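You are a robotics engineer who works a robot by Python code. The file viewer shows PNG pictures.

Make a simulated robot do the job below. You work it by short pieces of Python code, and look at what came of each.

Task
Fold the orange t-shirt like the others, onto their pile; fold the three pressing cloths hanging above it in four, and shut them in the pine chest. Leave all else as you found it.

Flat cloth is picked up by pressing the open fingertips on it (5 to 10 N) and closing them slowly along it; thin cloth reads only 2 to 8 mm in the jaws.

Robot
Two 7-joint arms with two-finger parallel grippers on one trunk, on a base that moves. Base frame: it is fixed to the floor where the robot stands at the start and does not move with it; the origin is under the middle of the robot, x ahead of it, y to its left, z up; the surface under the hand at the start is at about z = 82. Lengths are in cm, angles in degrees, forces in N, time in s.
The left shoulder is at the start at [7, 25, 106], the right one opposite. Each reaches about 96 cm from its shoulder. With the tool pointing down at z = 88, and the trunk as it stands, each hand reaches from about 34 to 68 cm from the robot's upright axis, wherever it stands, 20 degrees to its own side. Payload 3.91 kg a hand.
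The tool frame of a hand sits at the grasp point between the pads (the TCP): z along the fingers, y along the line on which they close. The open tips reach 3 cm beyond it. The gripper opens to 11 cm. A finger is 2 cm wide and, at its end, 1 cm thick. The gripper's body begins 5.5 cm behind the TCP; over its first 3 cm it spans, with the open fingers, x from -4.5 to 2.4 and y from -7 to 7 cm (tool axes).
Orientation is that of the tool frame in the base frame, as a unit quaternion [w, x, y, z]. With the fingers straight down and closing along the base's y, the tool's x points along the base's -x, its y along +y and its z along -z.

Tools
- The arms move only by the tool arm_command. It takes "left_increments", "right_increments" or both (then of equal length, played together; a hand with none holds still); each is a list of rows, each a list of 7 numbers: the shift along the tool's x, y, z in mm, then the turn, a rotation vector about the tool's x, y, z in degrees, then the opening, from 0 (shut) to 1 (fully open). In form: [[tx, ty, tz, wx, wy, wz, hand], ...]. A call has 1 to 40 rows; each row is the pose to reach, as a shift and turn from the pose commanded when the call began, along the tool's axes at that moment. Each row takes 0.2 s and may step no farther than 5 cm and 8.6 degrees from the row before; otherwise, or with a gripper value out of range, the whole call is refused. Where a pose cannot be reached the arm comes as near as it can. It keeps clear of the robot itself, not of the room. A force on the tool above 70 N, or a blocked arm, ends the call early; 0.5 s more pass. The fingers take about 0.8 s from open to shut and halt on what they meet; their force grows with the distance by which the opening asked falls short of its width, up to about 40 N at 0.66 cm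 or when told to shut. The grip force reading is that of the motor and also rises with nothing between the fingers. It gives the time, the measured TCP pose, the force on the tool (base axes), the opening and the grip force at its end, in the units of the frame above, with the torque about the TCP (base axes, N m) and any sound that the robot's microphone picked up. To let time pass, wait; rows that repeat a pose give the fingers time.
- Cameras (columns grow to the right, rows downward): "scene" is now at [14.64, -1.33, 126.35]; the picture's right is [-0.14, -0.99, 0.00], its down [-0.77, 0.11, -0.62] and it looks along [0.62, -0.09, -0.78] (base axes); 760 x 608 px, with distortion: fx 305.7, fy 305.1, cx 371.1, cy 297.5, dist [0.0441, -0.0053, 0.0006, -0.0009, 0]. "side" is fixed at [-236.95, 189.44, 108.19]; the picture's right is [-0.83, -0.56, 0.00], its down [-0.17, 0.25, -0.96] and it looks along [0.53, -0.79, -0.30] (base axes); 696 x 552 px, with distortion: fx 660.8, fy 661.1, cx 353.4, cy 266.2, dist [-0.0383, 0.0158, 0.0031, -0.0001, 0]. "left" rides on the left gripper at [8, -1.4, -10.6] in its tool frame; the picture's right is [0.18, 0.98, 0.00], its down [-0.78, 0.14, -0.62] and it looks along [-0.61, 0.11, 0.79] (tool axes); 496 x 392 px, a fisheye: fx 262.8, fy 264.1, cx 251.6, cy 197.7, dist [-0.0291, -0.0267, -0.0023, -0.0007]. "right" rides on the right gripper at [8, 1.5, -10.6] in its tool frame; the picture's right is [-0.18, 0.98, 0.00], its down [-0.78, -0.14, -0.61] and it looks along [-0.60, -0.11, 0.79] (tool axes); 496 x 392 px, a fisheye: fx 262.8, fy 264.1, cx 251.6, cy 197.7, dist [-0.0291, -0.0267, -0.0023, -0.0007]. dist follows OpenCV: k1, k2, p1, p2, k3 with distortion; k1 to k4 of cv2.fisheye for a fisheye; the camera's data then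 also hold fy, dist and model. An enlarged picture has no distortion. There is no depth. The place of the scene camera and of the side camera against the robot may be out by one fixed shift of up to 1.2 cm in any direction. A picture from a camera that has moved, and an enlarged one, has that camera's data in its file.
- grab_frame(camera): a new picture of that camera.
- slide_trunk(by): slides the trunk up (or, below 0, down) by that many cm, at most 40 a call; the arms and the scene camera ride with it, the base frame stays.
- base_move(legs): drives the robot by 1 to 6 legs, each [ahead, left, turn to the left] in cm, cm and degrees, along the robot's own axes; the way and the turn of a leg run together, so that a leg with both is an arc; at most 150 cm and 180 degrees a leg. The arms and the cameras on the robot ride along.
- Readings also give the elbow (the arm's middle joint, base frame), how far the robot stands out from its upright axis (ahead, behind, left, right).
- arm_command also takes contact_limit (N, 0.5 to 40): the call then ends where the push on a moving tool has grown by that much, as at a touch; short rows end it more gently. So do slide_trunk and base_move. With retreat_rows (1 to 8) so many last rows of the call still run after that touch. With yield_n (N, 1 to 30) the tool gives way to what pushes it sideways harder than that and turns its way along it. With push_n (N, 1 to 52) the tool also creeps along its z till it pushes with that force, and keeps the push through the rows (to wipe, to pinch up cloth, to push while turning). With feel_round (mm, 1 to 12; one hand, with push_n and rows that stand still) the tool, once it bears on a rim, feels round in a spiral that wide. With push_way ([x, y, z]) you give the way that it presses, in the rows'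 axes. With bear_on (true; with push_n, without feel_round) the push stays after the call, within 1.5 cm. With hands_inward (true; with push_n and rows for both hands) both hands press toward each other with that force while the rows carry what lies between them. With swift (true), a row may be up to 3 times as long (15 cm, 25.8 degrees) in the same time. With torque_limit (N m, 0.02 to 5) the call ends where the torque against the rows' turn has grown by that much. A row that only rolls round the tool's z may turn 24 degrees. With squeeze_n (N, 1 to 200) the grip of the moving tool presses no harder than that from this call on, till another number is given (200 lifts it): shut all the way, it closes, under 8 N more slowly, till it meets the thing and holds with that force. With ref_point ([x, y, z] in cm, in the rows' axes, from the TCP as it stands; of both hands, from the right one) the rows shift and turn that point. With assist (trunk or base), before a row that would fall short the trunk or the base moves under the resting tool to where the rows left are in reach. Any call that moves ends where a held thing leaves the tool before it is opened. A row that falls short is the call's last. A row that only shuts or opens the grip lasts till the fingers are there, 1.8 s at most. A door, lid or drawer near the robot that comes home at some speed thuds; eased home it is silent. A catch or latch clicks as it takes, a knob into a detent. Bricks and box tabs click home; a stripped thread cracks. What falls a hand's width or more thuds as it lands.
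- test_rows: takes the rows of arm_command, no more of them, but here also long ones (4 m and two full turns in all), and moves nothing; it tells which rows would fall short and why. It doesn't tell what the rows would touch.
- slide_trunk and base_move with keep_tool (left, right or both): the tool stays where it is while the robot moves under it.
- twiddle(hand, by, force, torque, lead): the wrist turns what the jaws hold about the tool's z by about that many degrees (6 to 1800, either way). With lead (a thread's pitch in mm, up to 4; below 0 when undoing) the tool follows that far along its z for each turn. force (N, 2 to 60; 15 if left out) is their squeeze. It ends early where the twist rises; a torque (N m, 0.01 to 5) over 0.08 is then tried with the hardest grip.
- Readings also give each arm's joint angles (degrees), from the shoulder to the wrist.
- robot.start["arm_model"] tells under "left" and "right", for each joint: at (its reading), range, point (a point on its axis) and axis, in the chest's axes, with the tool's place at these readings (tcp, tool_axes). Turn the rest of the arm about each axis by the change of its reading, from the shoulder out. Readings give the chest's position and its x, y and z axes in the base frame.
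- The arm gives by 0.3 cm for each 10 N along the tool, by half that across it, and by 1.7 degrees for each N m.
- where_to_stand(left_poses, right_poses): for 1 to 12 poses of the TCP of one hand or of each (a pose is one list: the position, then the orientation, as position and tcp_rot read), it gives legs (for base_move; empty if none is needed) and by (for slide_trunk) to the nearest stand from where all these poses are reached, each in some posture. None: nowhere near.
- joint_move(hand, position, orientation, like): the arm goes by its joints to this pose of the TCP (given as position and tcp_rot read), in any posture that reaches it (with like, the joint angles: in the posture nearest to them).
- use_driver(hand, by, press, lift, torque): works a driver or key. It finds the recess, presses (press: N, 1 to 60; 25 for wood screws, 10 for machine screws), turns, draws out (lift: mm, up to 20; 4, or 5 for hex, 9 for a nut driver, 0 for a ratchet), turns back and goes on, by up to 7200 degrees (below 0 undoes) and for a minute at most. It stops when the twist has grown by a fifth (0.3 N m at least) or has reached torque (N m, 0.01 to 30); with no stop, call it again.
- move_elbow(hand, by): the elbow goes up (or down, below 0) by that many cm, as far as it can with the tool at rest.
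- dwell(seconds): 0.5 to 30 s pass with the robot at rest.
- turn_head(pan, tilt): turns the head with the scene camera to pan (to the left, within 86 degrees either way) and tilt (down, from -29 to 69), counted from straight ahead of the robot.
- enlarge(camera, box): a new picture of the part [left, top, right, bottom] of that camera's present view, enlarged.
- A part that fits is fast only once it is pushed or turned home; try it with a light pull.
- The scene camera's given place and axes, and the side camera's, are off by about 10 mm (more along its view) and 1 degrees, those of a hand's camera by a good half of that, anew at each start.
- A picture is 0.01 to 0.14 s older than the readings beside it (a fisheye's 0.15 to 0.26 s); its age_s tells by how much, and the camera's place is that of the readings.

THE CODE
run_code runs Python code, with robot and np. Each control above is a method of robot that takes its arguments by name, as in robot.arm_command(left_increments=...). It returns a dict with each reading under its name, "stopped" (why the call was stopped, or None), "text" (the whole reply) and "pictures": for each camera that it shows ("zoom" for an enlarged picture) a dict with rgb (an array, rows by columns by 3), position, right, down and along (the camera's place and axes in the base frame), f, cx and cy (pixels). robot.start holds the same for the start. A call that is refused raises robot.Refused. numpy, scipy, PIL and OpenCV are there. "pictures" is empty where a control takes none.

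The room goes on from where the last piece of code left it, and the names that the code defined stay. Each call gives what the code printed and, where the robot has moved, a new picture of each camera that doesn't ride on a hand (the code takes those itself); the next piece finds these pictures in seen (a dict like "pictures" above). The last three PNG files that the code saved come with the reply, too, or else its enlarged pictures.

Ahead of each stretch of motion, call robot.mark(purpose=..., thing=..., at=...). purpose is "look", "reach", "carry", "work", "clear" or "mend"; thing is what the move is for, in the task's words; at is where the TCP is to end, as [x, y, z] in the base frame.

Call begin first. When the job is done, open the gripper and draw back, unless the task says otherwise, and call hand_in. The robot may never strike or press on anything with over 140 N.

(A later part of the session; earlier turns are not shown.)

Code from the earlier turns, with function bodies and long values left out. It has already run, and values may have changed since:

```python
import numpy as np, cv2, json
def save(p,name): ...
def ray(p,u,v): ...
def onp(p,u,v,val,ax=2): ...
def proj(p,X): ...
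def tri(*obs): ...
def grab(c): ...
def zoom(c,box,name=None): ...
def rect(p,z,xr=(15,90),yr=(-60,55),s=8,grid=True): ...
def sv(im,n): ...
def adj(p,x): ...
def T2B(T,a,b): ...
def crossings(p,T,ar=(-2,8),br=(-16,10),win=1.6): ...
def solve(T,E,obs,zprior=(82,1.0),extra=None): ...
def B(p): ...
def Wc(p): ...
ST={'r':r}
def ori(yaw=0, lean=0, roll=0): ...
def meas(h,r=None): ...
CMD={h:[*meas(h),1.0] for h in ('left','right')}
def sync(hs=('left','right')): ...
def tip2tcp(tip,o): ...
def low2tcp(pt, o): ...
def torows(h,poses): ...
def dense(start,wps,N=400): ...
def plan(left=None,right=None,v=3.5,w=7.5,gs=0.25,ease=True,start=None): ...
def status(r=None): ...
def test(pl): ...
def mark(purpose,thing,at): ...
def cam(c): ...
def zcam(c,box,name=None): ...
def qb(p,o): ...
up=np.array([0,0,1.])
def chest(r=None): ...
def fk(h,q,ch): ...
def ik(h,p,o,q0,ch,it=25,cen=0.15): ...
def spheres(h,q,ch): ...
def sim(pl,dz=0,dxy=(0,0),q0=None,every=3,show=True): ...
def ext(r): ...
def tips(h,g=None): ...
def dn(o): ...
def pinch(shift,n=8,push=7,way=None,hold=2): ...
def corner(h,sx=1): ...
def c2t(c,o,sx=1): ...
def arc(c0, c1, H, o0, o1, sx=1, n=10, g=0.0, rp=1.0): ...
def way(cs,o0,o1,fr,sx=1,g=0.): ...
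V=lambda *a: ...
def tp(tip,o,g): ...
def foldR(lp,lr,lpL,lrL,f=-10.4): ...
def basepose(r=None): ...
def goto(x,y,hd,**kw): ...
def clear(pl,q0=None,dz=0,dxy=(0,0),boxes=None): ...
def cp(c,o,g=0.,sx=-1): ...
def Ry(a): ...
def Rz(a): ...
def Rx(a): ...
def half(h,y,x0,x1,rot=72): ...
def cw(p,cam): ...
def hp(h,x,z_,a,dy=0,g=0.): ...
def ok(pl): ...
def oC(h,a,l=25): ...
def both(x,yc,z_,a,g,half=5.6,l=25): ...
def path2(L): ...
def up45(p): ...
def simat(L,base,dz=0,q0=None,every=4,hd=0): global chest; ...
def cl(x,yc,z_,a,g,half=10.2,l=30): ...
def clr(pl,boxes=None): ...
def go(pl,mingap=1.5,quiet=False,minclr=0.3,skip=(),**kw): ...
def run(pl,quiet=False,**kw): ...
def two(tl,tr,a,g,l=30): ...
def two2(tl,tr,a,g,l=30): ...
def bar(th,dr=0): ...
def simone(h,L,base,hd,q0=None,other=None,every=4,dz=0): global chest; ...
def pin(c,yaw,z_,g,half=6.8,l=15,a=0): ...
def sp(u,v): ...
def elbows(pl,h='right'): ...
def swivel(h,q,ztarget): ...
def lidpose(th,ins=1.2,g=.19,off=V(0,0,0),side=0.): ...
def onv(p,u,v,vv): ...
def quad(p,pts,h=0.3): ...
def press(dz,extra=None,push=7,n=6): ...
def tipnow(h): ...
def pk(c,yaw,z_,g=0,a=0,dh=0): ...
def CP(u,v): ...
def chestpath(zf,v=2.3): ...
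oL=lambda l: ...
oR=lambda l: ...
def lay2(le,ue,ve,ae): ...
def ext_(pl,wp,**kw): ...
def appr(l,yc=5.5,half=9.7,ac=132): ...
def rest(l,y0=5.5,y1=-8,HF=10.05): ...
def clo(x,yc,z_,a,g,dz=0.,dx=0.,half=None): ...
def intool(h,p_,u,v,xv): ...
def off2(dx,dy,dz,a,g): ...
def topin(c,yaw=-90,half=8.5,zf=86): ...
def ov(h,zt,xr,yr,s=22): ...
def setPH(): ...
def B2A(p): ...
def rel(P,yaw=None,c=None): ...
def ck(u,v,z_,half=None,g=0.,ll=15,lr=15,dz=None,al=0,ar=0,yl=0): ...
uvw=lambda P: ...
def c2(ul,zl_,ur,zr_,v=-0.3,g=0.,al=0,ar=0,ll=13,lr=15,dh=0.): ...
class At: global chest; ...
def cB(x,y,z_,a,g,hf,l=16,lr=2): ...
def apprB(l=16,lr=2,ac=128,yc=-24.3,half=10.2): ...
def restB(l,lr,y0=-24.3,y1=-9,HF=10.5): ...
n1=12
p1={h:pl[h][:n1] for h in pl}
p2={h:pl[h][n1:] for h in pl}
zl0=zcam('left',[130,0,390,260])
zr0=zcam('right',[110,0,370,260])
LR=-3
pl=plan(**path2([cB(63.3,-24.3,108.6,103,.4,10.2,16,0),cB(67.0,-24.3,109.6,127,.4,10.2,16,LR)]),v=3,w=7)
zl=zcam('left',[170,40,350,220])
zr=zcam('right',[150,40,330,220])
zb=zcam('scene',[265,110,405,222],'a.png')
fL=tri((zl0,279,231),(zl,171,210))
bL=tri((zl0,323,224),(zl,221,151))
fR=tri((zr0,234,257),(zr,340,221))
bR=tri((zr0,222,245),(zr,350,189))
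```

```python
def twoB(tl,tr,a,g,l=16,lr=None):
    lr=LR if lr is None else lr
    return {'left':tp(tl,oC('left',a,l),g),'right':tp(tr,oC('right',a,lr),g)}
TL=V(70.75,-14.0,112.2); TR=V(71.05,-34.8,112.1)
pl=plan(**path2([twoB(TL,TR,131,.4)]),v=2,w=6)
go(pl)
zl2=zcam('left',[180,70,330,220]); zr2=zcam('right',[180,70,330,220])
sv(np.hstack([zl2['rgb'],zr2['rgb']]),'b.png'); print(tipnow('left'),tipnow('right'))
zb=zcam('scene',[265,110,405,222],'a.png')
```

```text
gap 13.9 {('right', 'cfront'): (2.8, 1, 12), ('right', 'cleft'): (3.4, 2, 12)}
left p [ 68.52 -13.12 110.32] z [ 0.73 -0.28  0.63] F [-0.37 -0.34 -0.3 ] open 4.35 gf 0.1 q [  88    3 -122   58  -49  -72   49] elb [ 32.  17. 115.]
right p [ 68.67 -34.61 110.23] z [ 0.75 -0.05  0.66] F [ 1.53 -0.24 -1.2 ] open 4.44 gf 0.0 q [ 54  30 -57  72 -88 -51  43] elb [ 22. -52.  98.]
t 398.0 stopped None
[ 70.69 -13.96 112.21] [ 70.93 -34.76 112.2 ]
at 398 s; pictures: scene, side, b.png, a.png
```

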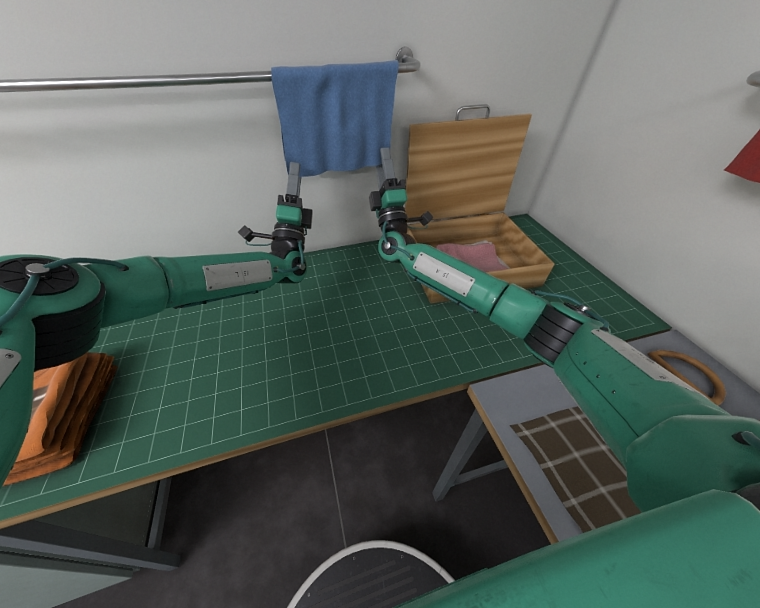

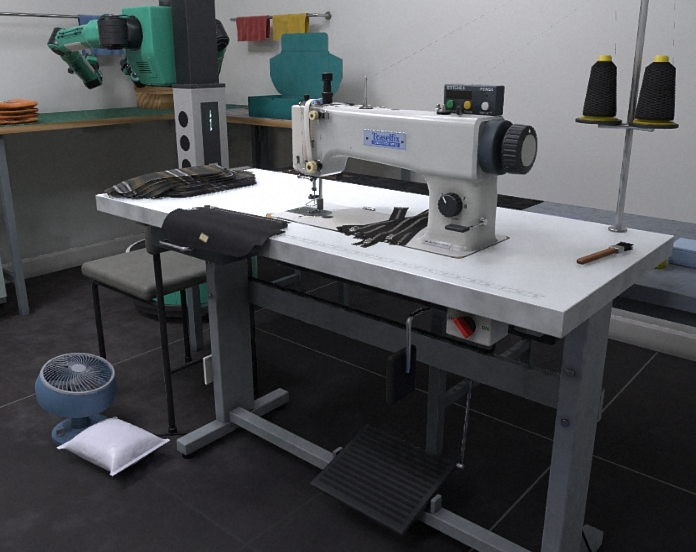

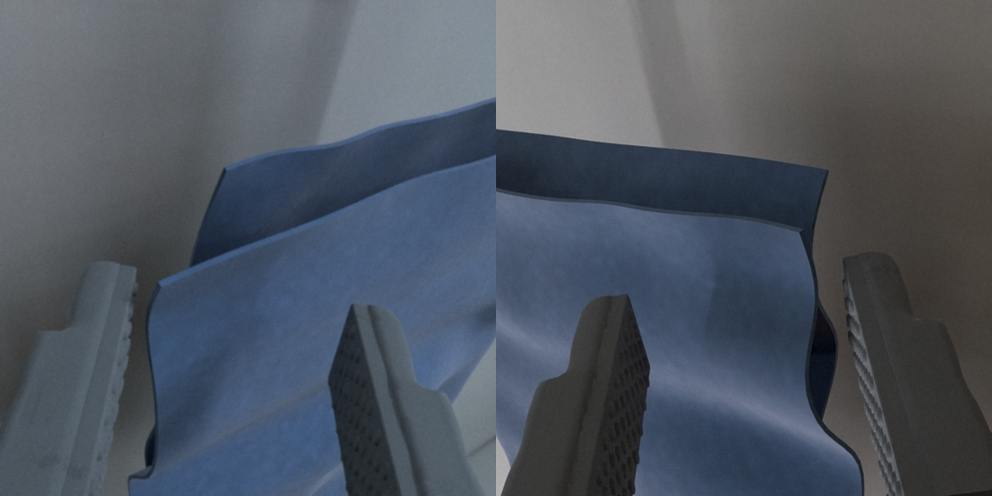

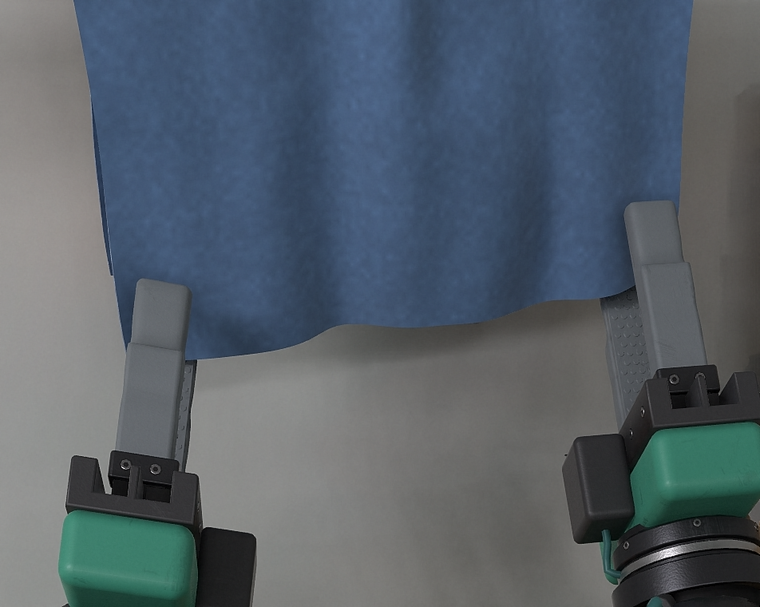

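```python
def tool(h,P): p,o=meas(h); return o.inv().apply(P-p).round(2)
t=tri((zl0,279,231),(zl,171,210),(zl2,160,283)); print('fL',t,tool('left',t[0]))
t=tri((zr0,234,257),(zr,340,221),(zr2,305,231)); print('fR',t,tool('right',t[0]))
t=tri((zr0,222,245),(zr,350,189),(zr2,331,170)); print('bR',t,tool('right',t[0]))
for uv in [(320,290),(338,330),(338,370)]: print('bR hem',tool('right',onp(zr2,*uv,t[0][2])))
for uv in [(315,290),(311,340),(310,390)]: print('fR hem',tool('right',onp(zr2,*uv,110.3)))
```

```text
fL (array([ 71.06, -12.21, 110.08]), [0.16, 0.02, 0.14]) [ 1.37 -1.84  1.44]
fR (array([ 71.25, -36.74, 110.36]), [0.17, 0.08, 0.09]) [2.03 1.59 2.14]
bR (array([ 73.54, -37.05, 111.37]), [0.15, 0.09, 0.07]) [2.21 2.33 4.54]
bR hem [-0.06  1.78  3.79]
bR hem [-1.33  2.09  4.07]
bR hem [-2.32  1.97  3.88]
fR hem [0.93 1.63 2.03]
fR hem [-0.    1.42  1.73]
fR hem [-1.04  1.25  1.49]
at 398 s; pictures: none, as the robot has not moved
```

```python
pl=plan(**path2([twoB(TL,TR,131,0.)]),gs=.1,ease=False)
for h in pl: pl[h]+=[pl[h][-1]]
go(pl)
zl2=zcam('left',[180,70,330,220]); zr2=zcam('right',[180,70,330,220])
sv(np.hstack([zl2['rgb'],zr2['rgb']]),'b.png')
zb=zcam('scene',[265,110,405,222],'a.png')
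```

```text
gap 14.3 {('right', 'cfront'): (3.2, 0, 11), ('right', 'cleft'): (3.6, 0, 12)}
left p [ 68.58 -13.13 110.32] z [ 0.72 -0.28  0.63] F [-0.47 -0.35  0.  ] open 0.17 gf 40.1 q [  88    3 -122   57  -50  -72   49] elb [ 32.  17. 115.]
right p [ 68.67 -34.56 110.2 ] z [ 0.75 -0.05  0.66] F [ 1.84 -0.31 -1.4 ] open 0.2 gf 40.3 q [ 54  30 -57  71 -88 -51  43] elb [ 22. -52.  98.]
t 400.8 stopped None
at 401 s; pictures: scene, side, b.png, a.png
```

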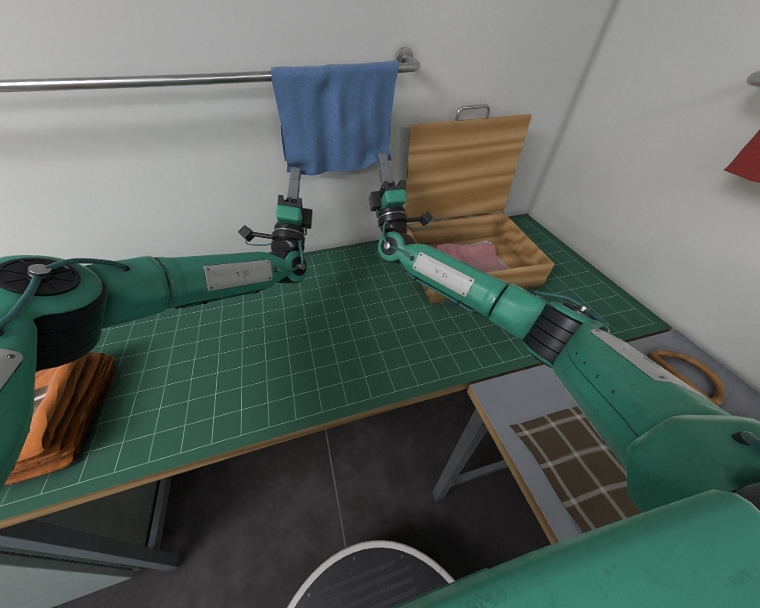

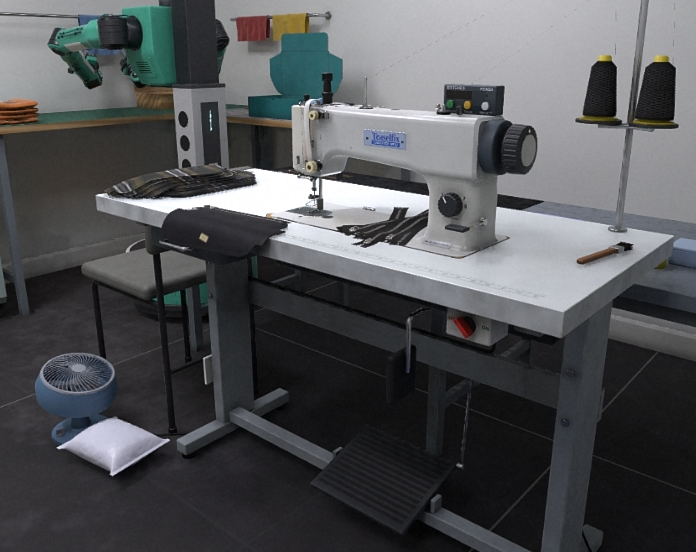

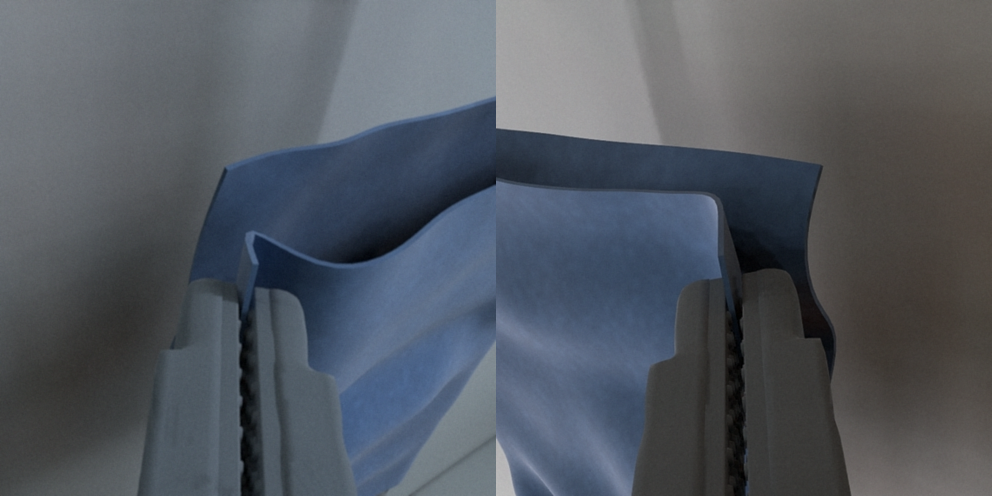

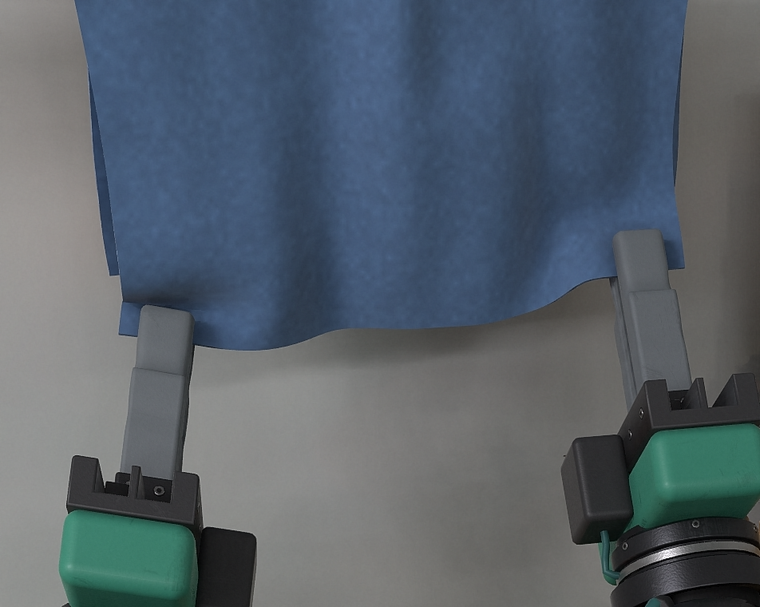

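```python
HF=10.8
def cloB(x,yc,z_,a,g=0.,dz=0.,dx=0.,half=None):
    half=half or HF
    return twoB(V(x-dx/2,yc+half,z_+dz/2),V(x+dx/2,yc-half,z_-dz/2),a,g)
pl=plan(**path2([cloB(63,-24.4,117,113),cloB(47,-24.0,124.5,78),cloB(38,-22.5,128,60),cloB(33.3,-19.5,129.5,55)]),v=3,w=7)
pl=ext_(pl,[cloB(32.7,-13.5,127.5,55,dz=.4),cloB(32.5,-9,125,55,dz=.6)],v=1.5)
sim(pl,every=5)
mark('carry','blue pressing cloth',pl['right'][-1][0])
go(pl)
```

```text
0 err 0.0 gap 14.5 tab 9.1 xhi 65 [  81    7 -105   61  -60  -64   41] [ 54  31 -56  75 -84 -49  39]
5 err 0.0 gap 15.2 tab 13.4 xhi 53 [ 86  21 -90 101 -19 -65   3] [ 54  47 -50 114 -21 -56 -14]
10 err 0.0 gap 15.1 tab 23.1 xhi 40 [ 97  21 -77 119  27 -86  -8] [ 73  53 -47 133  29 -89 -30]
15 err 0.0 gap 15.1 tab 31.6 xhi 31 [119  27 -75 125  70 -89   3] [ 121   55  -74  134   76 -100  -13]
20 err 0.0 gap 15.1 tab 32.9 xhi 30 [125  36 -80 131  75 -83   2] [134  47 -88 135  80 -94  -3]
25 err 0.0 gap 15.1 tab 32.2 xhi 30 [123  47 -82 138  75 -79  -2] [136  36 -95 135  79 -91   9]
26 err 0.0 gap 15.1 tab 32.1 xhi 30 [123  48 -82 138  74 -79  -2] [137  36 -95 135  78 -91  10]
{'err': 0.0, 'gap': 14.5, 'table': 8.8, 'xmax': 64.6}
gap 14.5 {}
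left p [ 30.07   2.61 126.94] z [ 0.79 -0.28 -0.55] F [-0.52 -0.76 -0.4 ] open 0.17 gf 40.3 q [127  48 -86 138  75 -76  -1] elb [ 14.  45. 135.]
right p [ 29.93 -19.52 126.42] z [ 0.82 -0.05 -0.57] F [-0.69 -0.17 -0.7 ] open 0.2 gf 40.1 q [ 126   35  -84  135   75 -100    8] elb [ 19. -55. 138.]
t 407.4 stopped None
at 407 s; pictures: scene, side
```

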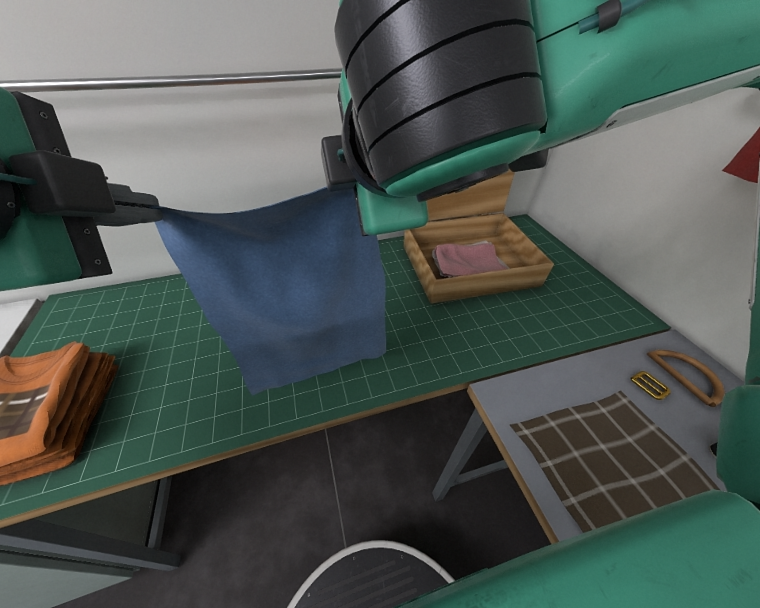

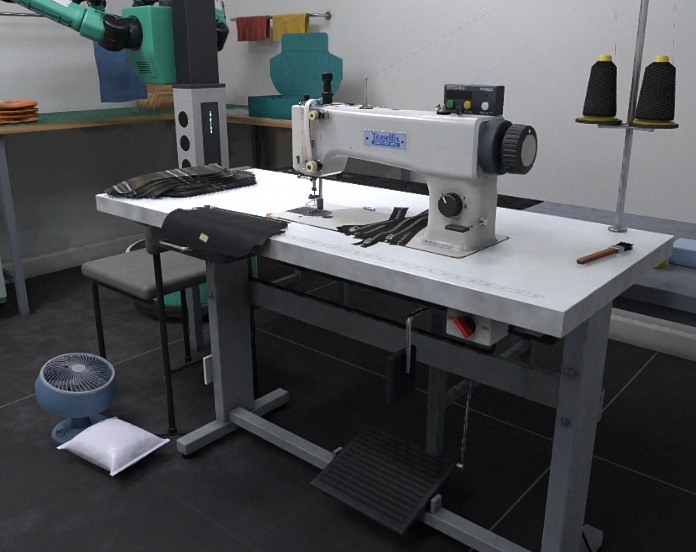

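```python
z=zcam('scene',[230,300,410,420],'a.png'); l=cam('left'); r_=cam('right'); sv(np.hstack([l['rgb'],r_['rgb']]),'b.png')
```

```text
at 409 s; pictures: a.png, b.png
```

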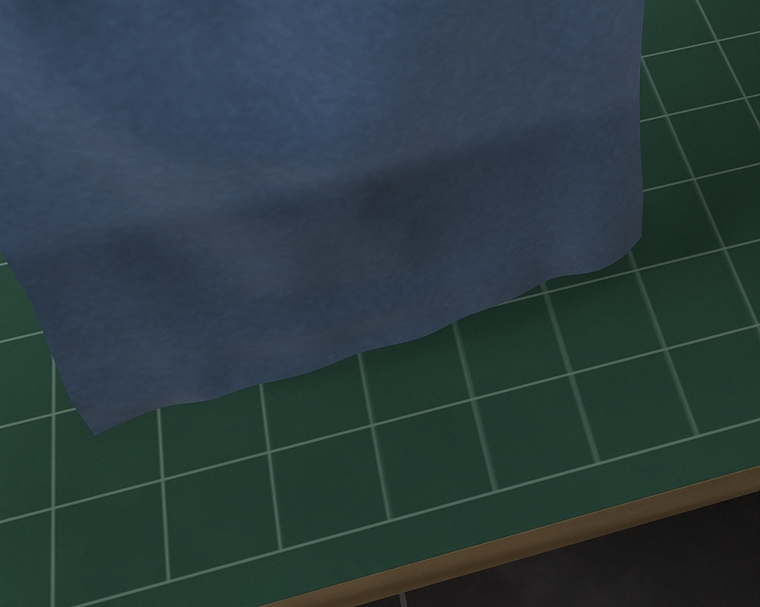

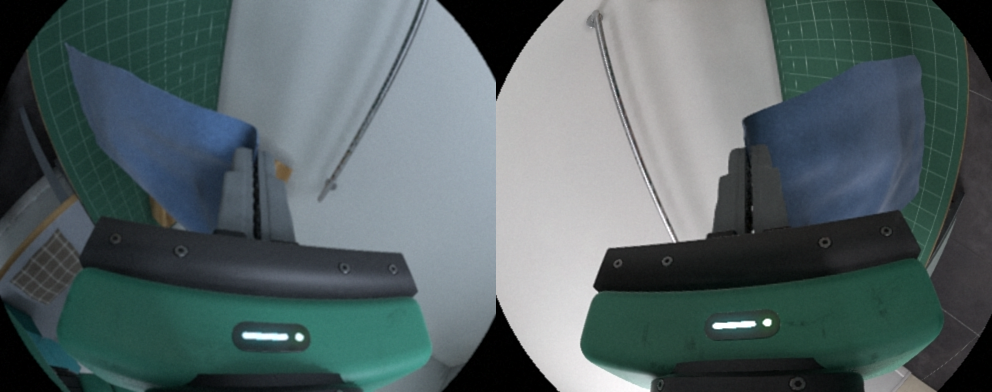

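```python
a_=tri((z,95,435),(l,65,42)); b_=tri((z,642,237),(r_,420,55)); print(a_,b_)
for uv in [(95,435),(260,385),(400,343),(550,280),(610,265),(642,237)]: print(onp(z,*uv,a_[0][2]))
```

```text
(array([32.4 ,  2.03, 87.91]), [0.31, 0.31]) (array([ 35.06, -23.59,  88.52]), [0.07, 0.07])
[32.1   2.17 87.91]
[32.52 -4.96 87.91]
[ 32.89 -11.35  87.91]
[ 34.27 -18.82  87.91]
[ 34.28 -21.8   87.91]
[ 35.41 -23.77  87.91]
at 409 s; pictures: none, as the robot has not moved
```

```python
HF=10.9
pl=plan(**path2([cloB(32.6,-9,121.3,55,0,1.3),cloB(33.8,-9,118.1,52,0,1.3),cloB(39.5,-9,113.0,46,0,1.3),cloB(55,-9,98.8,32,0,1.3)]),v=2.2,w=6)
mark('work','blue pressing cloth',pl['right'][-1][0])
go(pl)
s=cam('scene'); sv(rect(s,82,xr=(22,68),yr=(-32,16),s=14),'a.png')
l=cam('left'); r_=cam('right'); sv(np.hstack([l['rgb'],r_['rgb']]),'b.png')
```

```text
gap 15.2 {}
left p [ 53.37   2.69 101.89] z [ 0.51 -0.28 -0.81] F [-0.27 -0.33 -0.3 ] open 0.17 gf 39.7 q [  99   38 -101  102   72  -54  -24] elb [ 24.  39. 122.]
right p [ 53.3  -19.65 100.74] z [ 0.53 -0.05 -0.84] F [-0.62  0.14 -0.4 ] open 0.2 gf 39.4 q [  98   30 -101  100   63  -75  -14] elb [ 27. -52. 122.]
t 413.6 stopped None
at 414 s; pictures: scene, side, a.png, b.png
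```

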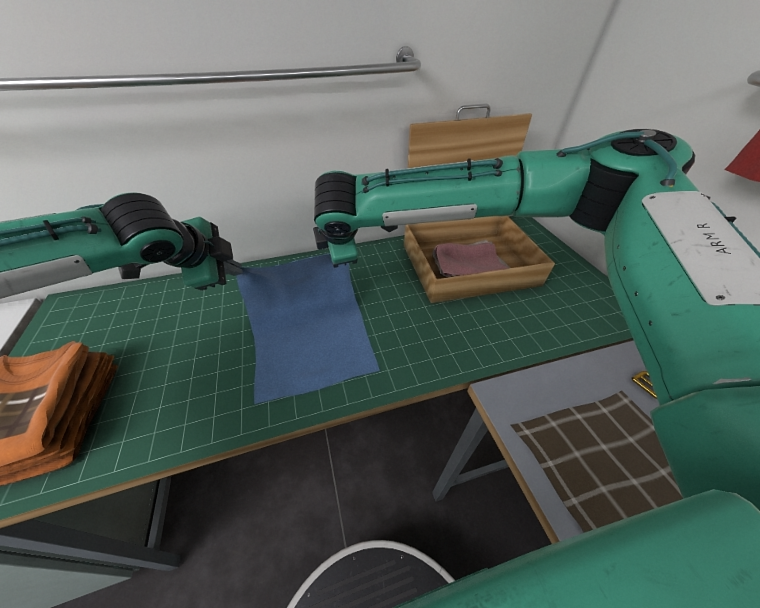

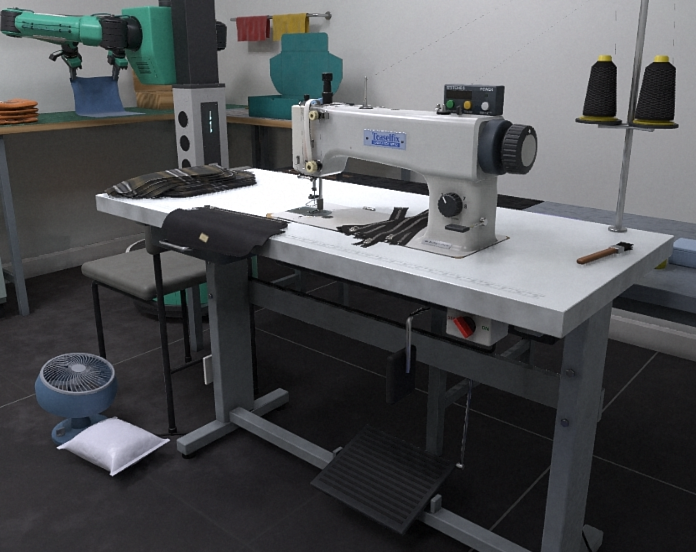

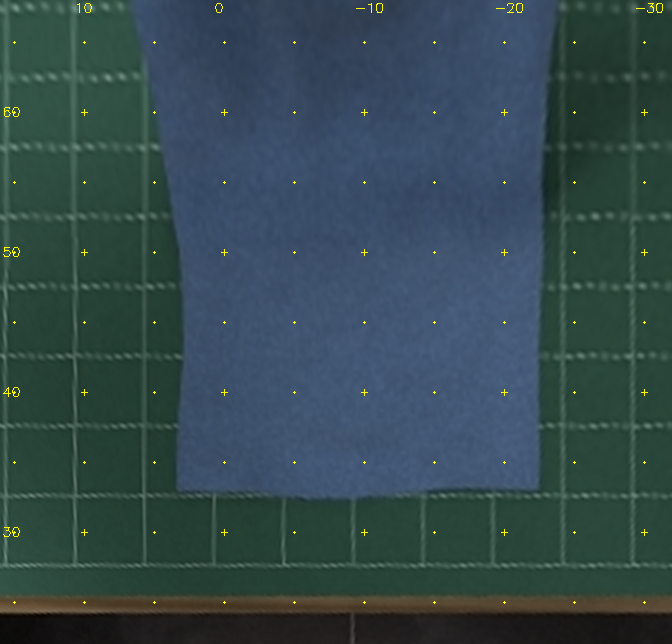

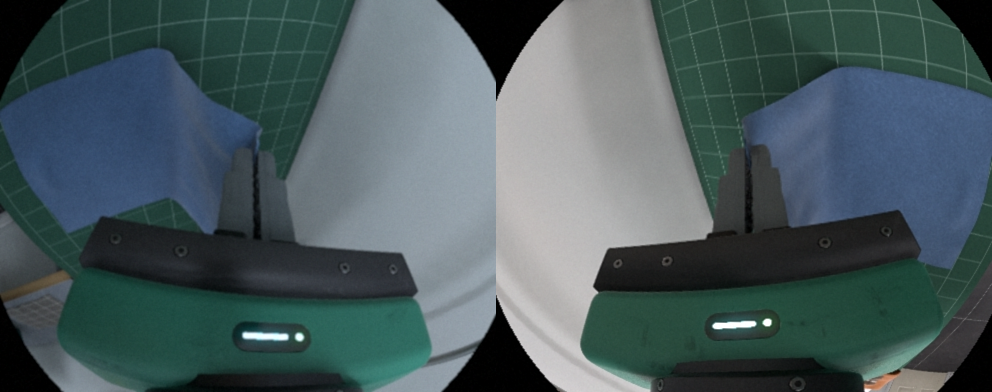

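```python
TL=V(35.6,1.5,83.9); TR=V(35.7,-20.65,83.4)
pl=plan(**path2([cloB(50.5,-9.1,95.1,36,0,1.0,.2),cloB(43.5,-9.4,89.8,42,0,.6,.2,half=11),cloB(38,-9.55,85.8,45,0,.5,.1,half=11.05),twoB(TL,TR,45,0)]),v=2.2,w=6)
go(pl)
z=zcam('scene',[225,285,405,429]); sv(rect(z,82.5,xr=(28,60),yr=(-28,10),s=16),'a.png')
zl2=zcam('left',[150,50,330,230]); zr2=zcam('right',[170,50,350,230])
sv(np.hstack([zl2['rgb'],zr2['rgb']]),'c.png')
```

```text
gap 15.3 {('left', 'table'): (1.6, 13, 20), ('right', 'table'): (1.2, 13, 20)}
left p [33.55  2.29 85.91] z [ 0.68 -0.28 -0.68] F [-0.4  -0.95 -0.1 ] open 0.17 gf 40.0 q [  75   45 -110  132   11  -66   14] elb [ 20.  43. 109.]
right p [ 33.5  -20.43  85.56] z [ 0.71 -0.06 -0.71] F [-0.37  0.66 -0.7 ] open 0.2 gf 39.8 q [  81   33 -116  130   20  -90   22] elb [ 26. -54. 111.]
t 417.8 stopped None
at 418 s; pictures: scene, side, a.png, c.png
```

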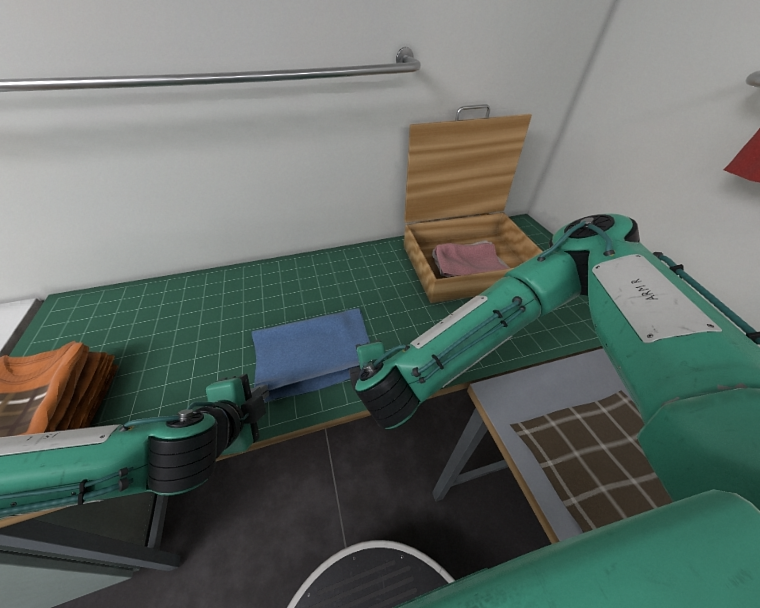

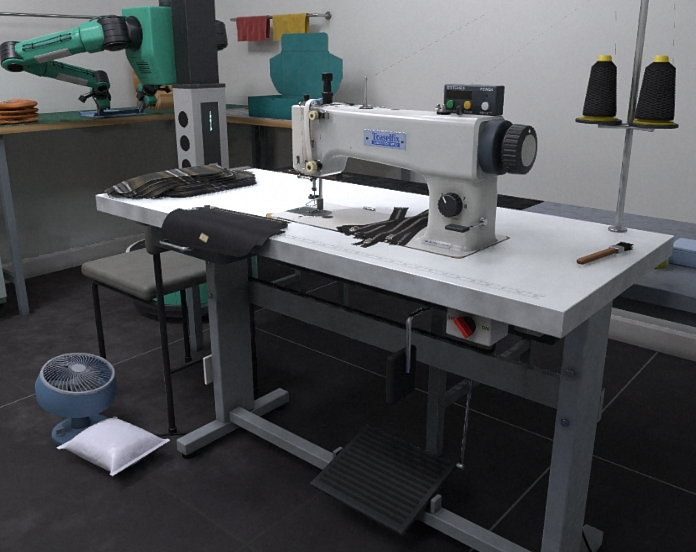

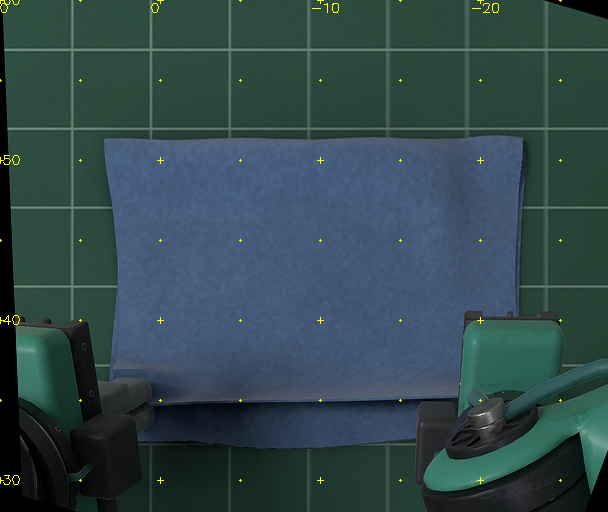

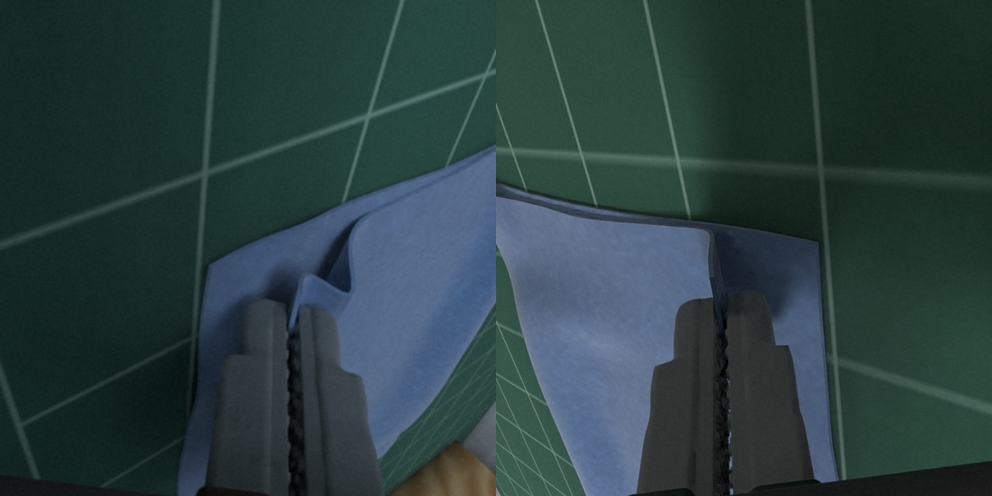

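```python
def off2(dx,dy,dz,a,g,lr=None): return twoB(TL+V(dx,dy,dz),TR+V(dx,-dy,dz),a,g,lr=lr)
p1=plan(**path2([off2(0.1,-0.1,0.35,45,.1)]),gs=.05,ease=False)
pl=ext_(p1,[off2(-1.3,1.2,0.6,45,.1),off2(-2.8,3.0,1.4,45,.12),off2(-2.8,4.5,6,38,.25,lr=4),off2(-1,4.5,12,25,.4,lr=13)],v=2.0,w=6)
mark('clear','blue pressing cloth',pl['right'][-1][0])
go(pl)
z=zcam('scene',[225,285,405,429]); sv(rect(z,82.3,xr=(28,60),yr=(-28,10),s=18),'a.png')
l=cam('left'); r_=cam('right'); sv(np.hstack([l['rgb'],r_['rgb']]),'b.png')
```

```text
gap 15.5 {('left', 'table'): (1.7, 0, 20), ('right', 'table'): (1.3, 0, 20)}
left p [33.38  6.8  98.53] z [ 0.41 -0.28 -0.87] F [-0.18 -0.22 -0.4 ] open 4.26 gf 0.0 q [  99   54 -104  134   65  -62   -6] elb [ 17.  48. 121.]
right p [ 33.34 -25.71  98.15] z [ 0.42  0.22 -0.88] F [-0.13  0.29 -0.3 ] open 4.29 gf 0.1 q [ 102   55 -109  135   64  -62   -5] elb [ 16. -65. 122.]
t 421.1 stopped None
at 421 s; pictures: scene, side, a.png, b.png
```

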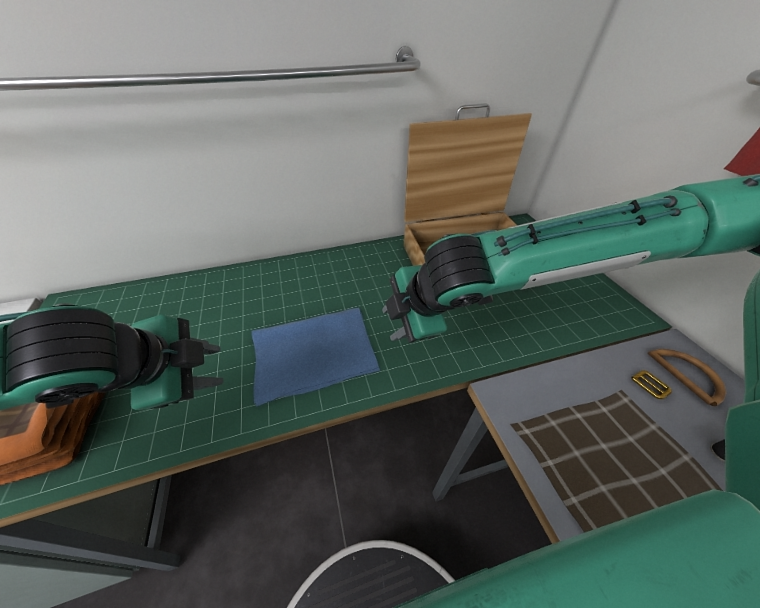

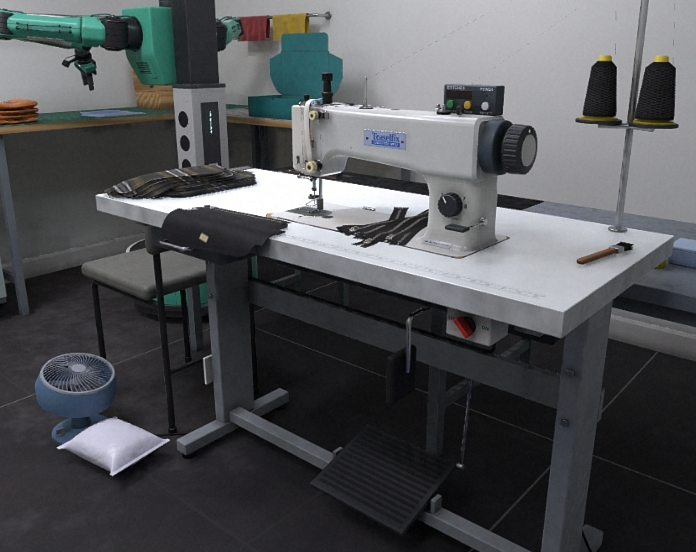

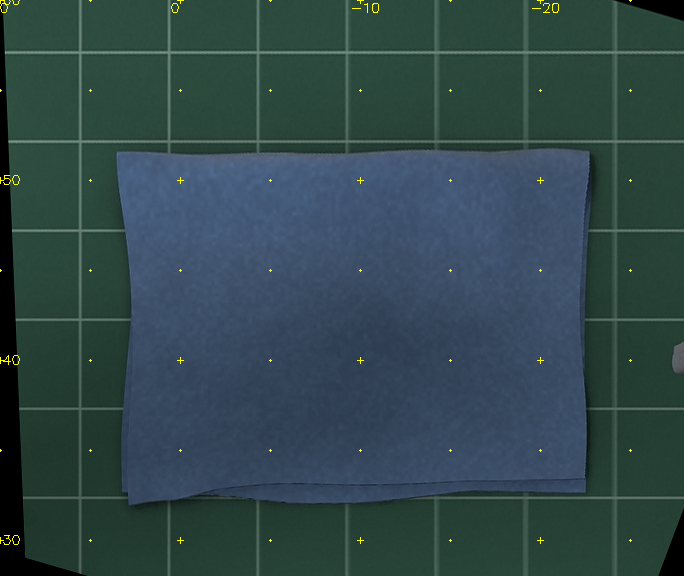

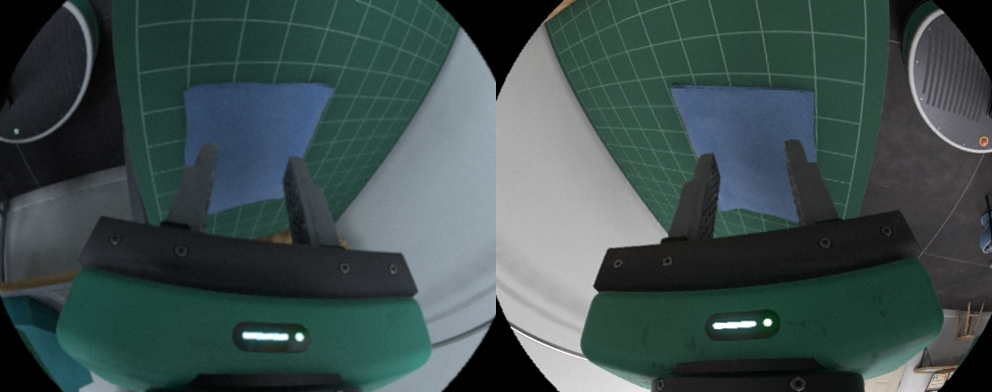

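```python
cM=(42.1,-9.55)
pl=plan(**path2(topin(cM,half=7.9,zf=85.3)),v=3.5,w=7.5)
test(ext_(pl,[pin(cM,-90,82.3,.5,half=7.9)]))
mark('reach','blue pressing cloth',pl['right'][-1][0])
go(pl)
zl2=zcam('left',[60,20,440,260]); zr2=zcam('right',[60,20,440,260])
def ov(h,zt,xr,yr,s=22,p=None):
    p=p or cam(h); im=rect(p,zt,xr=xr,yr=yr,s=s); P,o=meas(h); g=ST['r'][h+'_opening']/2
    for sy in (1,-1):
        q=[P+o.apply([sx,sy*(g+e),3]) for sx,e in ((1,0),(1,1),(-1,1),(-1,0))]
        cv2.polylines(im,[np.array([[(yr[1]-a[1])*s,(xr[1]-a[0])*s] for a in q]).astype(np.int32)],True,(0,255,255),1)
    return im
sv(np.vstack([ov('left',82.9,(44,56),(-25,6),30),ov('right',82.3,(28,40),(-25,6),30)]),'a.png')
```

```text
19 every row is in reach
gap 10.3 {('left', 'table'): (3.4, 15, 20), ('right', 'table'): (3.4, 15, 20)}
left p [50.74 -9.59 88.15] z [-0.26  0.   -0.96] F [ 0.29  0.13 -0.2 ] open 5.45 gf 0.1 q [  87    5 -103   58  106  -86 -129] elb [ 32.  18. 115.]
right p [33.38 -9.48 88.23] z [ 0.26 -0.   -0.97] F [-0.23  0.28 -0.4 ] open 5.51 gf 0.0 q [  86   20 -103  115   65  -81  100] elb [ 30. -45. 115.]
t 424.8 stopped None
at 425 s; pictures: scene, side, a.png
```

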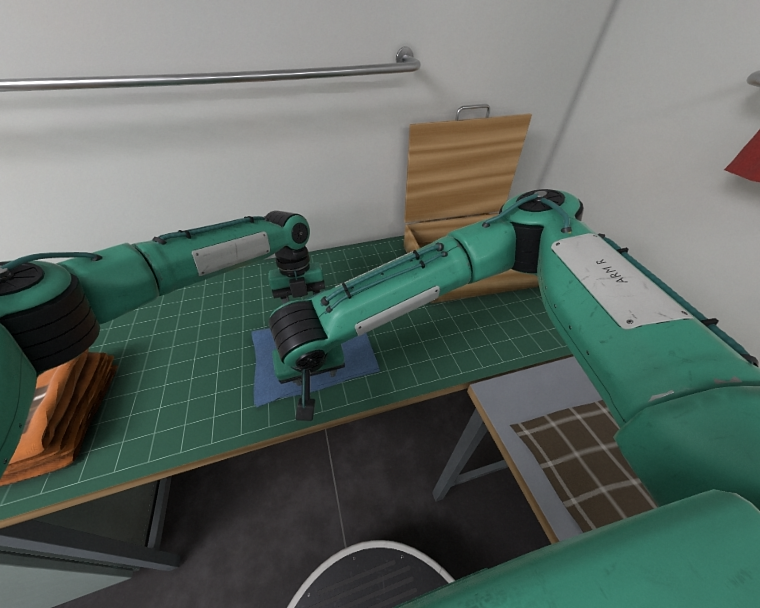

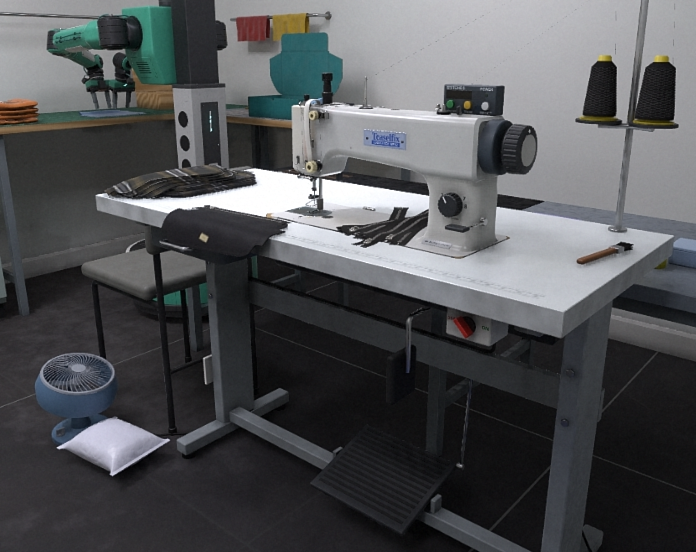

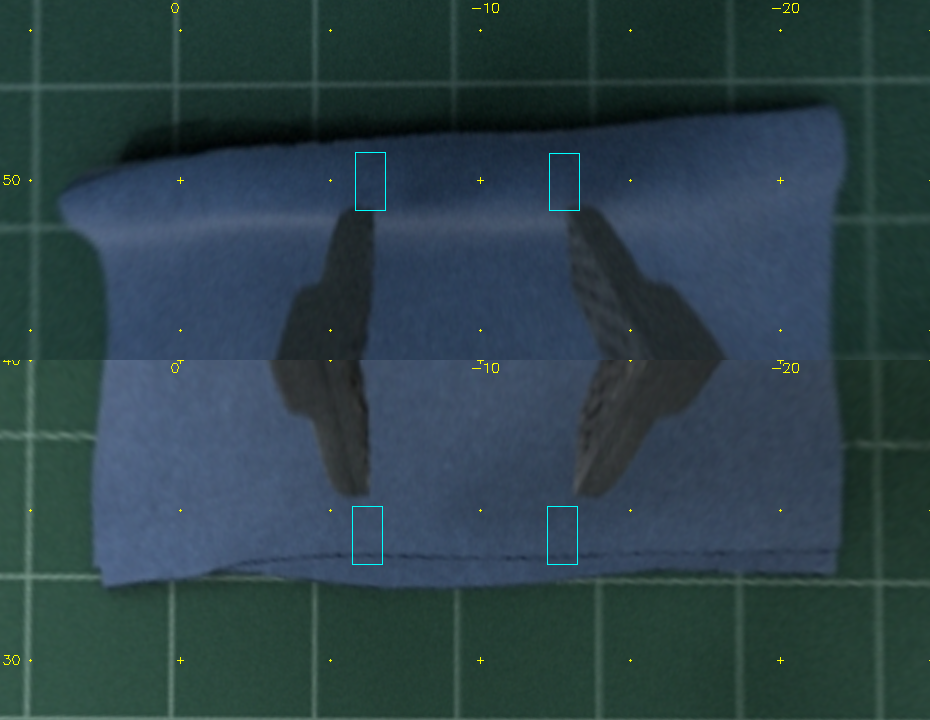

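```python
w=pin((42.02,-9.55),-90,83.45,.5,half=7.98)
w['left']=(w['left'][0]+0.3*up,)+w['left'][1:]; w['right']=(w['right'][0]-0.35*up,)+w['right'][1:]
pl=plan(**path2([w]),v=1.5,w=6)
go(pl,quiet=True)
f=press(0.6,push=10)
zl2=zcam('left',[140,60,370,240]); zr2=zcam('right',[140,60,370,240])
sv(np.hstack([zl2['rgb'],zr2['rgb']]),'c.png')
```

```text
gap 10.5 {('left', 'table'): (1.9, 3, 20), ('right', 'table'): (1.2, 3, 20)}
Fz [np.float64(9.899999999999999), np.float64(9.699999999999998)] [51.04 -9.69 82.6 ] [33.03 -9.45 82.02]
at 428 s; pictures: scene, side, c.png
```

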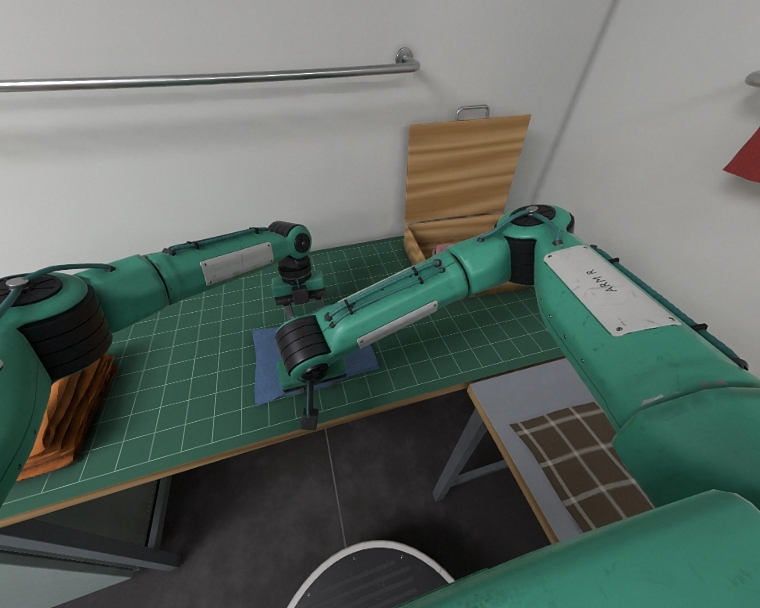

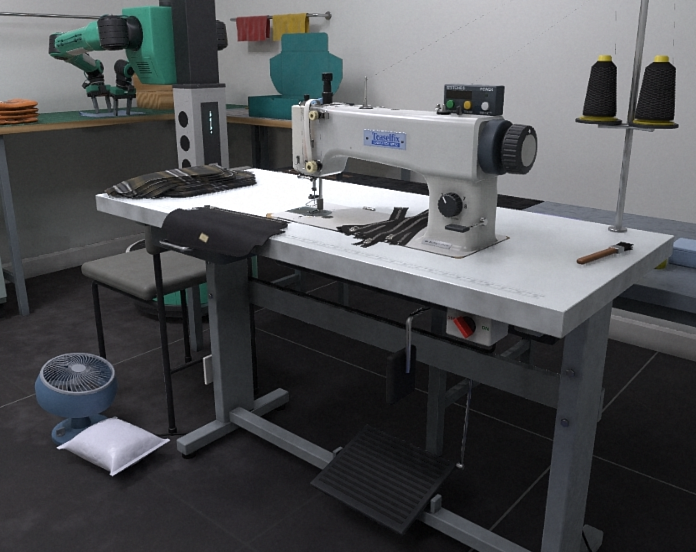

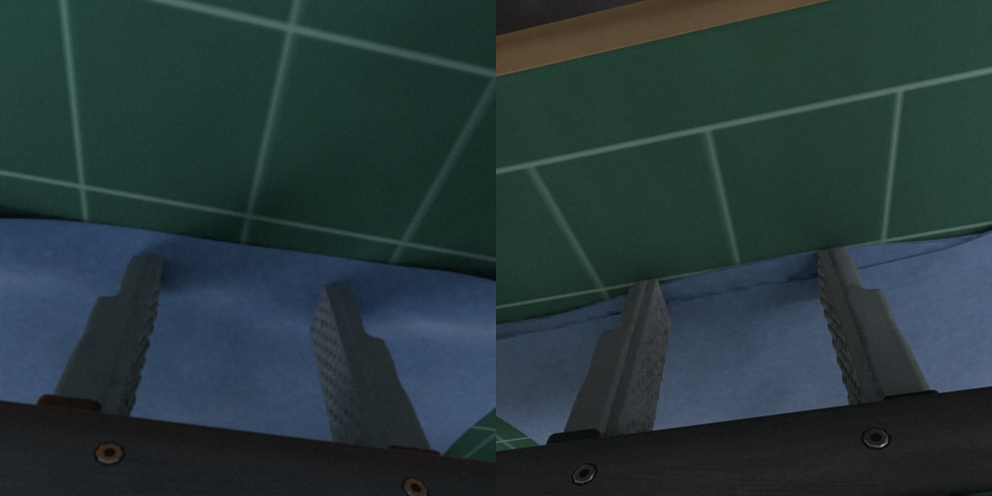

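```python
mark('work','blue pressing cloth',CMD['right'][0])
r=pinch({'left':[0,0,0],'right':[0.2,0,0]},n=8,push=10,hold=1)
if ST['r']['stopped']:
    run({h:[(CMD[h][0],CMD[h][1],0.)]*2 for h in ('left','right')})
zl2=zcam('left',[190,100,320,210]); zr2=zcam('right',[190,100,320,210])
sv(np.hstack([zl2['rgb'],zr2['rgb']]),'c.png')
print(tipnow('left'),tipnow('right'))
```

```text
left p [50.81 -9.69 85.76] z [-0.25 -0.01 -0.97] F [ 0.29 -0.87 10.  ] open 0.35 gf 40.5 q [  84    5 -103   57  104  -85 -130] elb [ 32.  18. 113.]
right p [33.36 -9.39 85.21] z [ 0.27  0.   -0.96] F [-1.33  1.17 10.1 ] open 0.61 gf 6.5 q [  83   20 -105  114   61  -79  100] elb [ 30. -45. 112.]
t 435.7 stopped None
[50.04 -9.71 82.86] [34.15 -9.38 82.32]
at 436 s; pictures: scene, side, c.png
```

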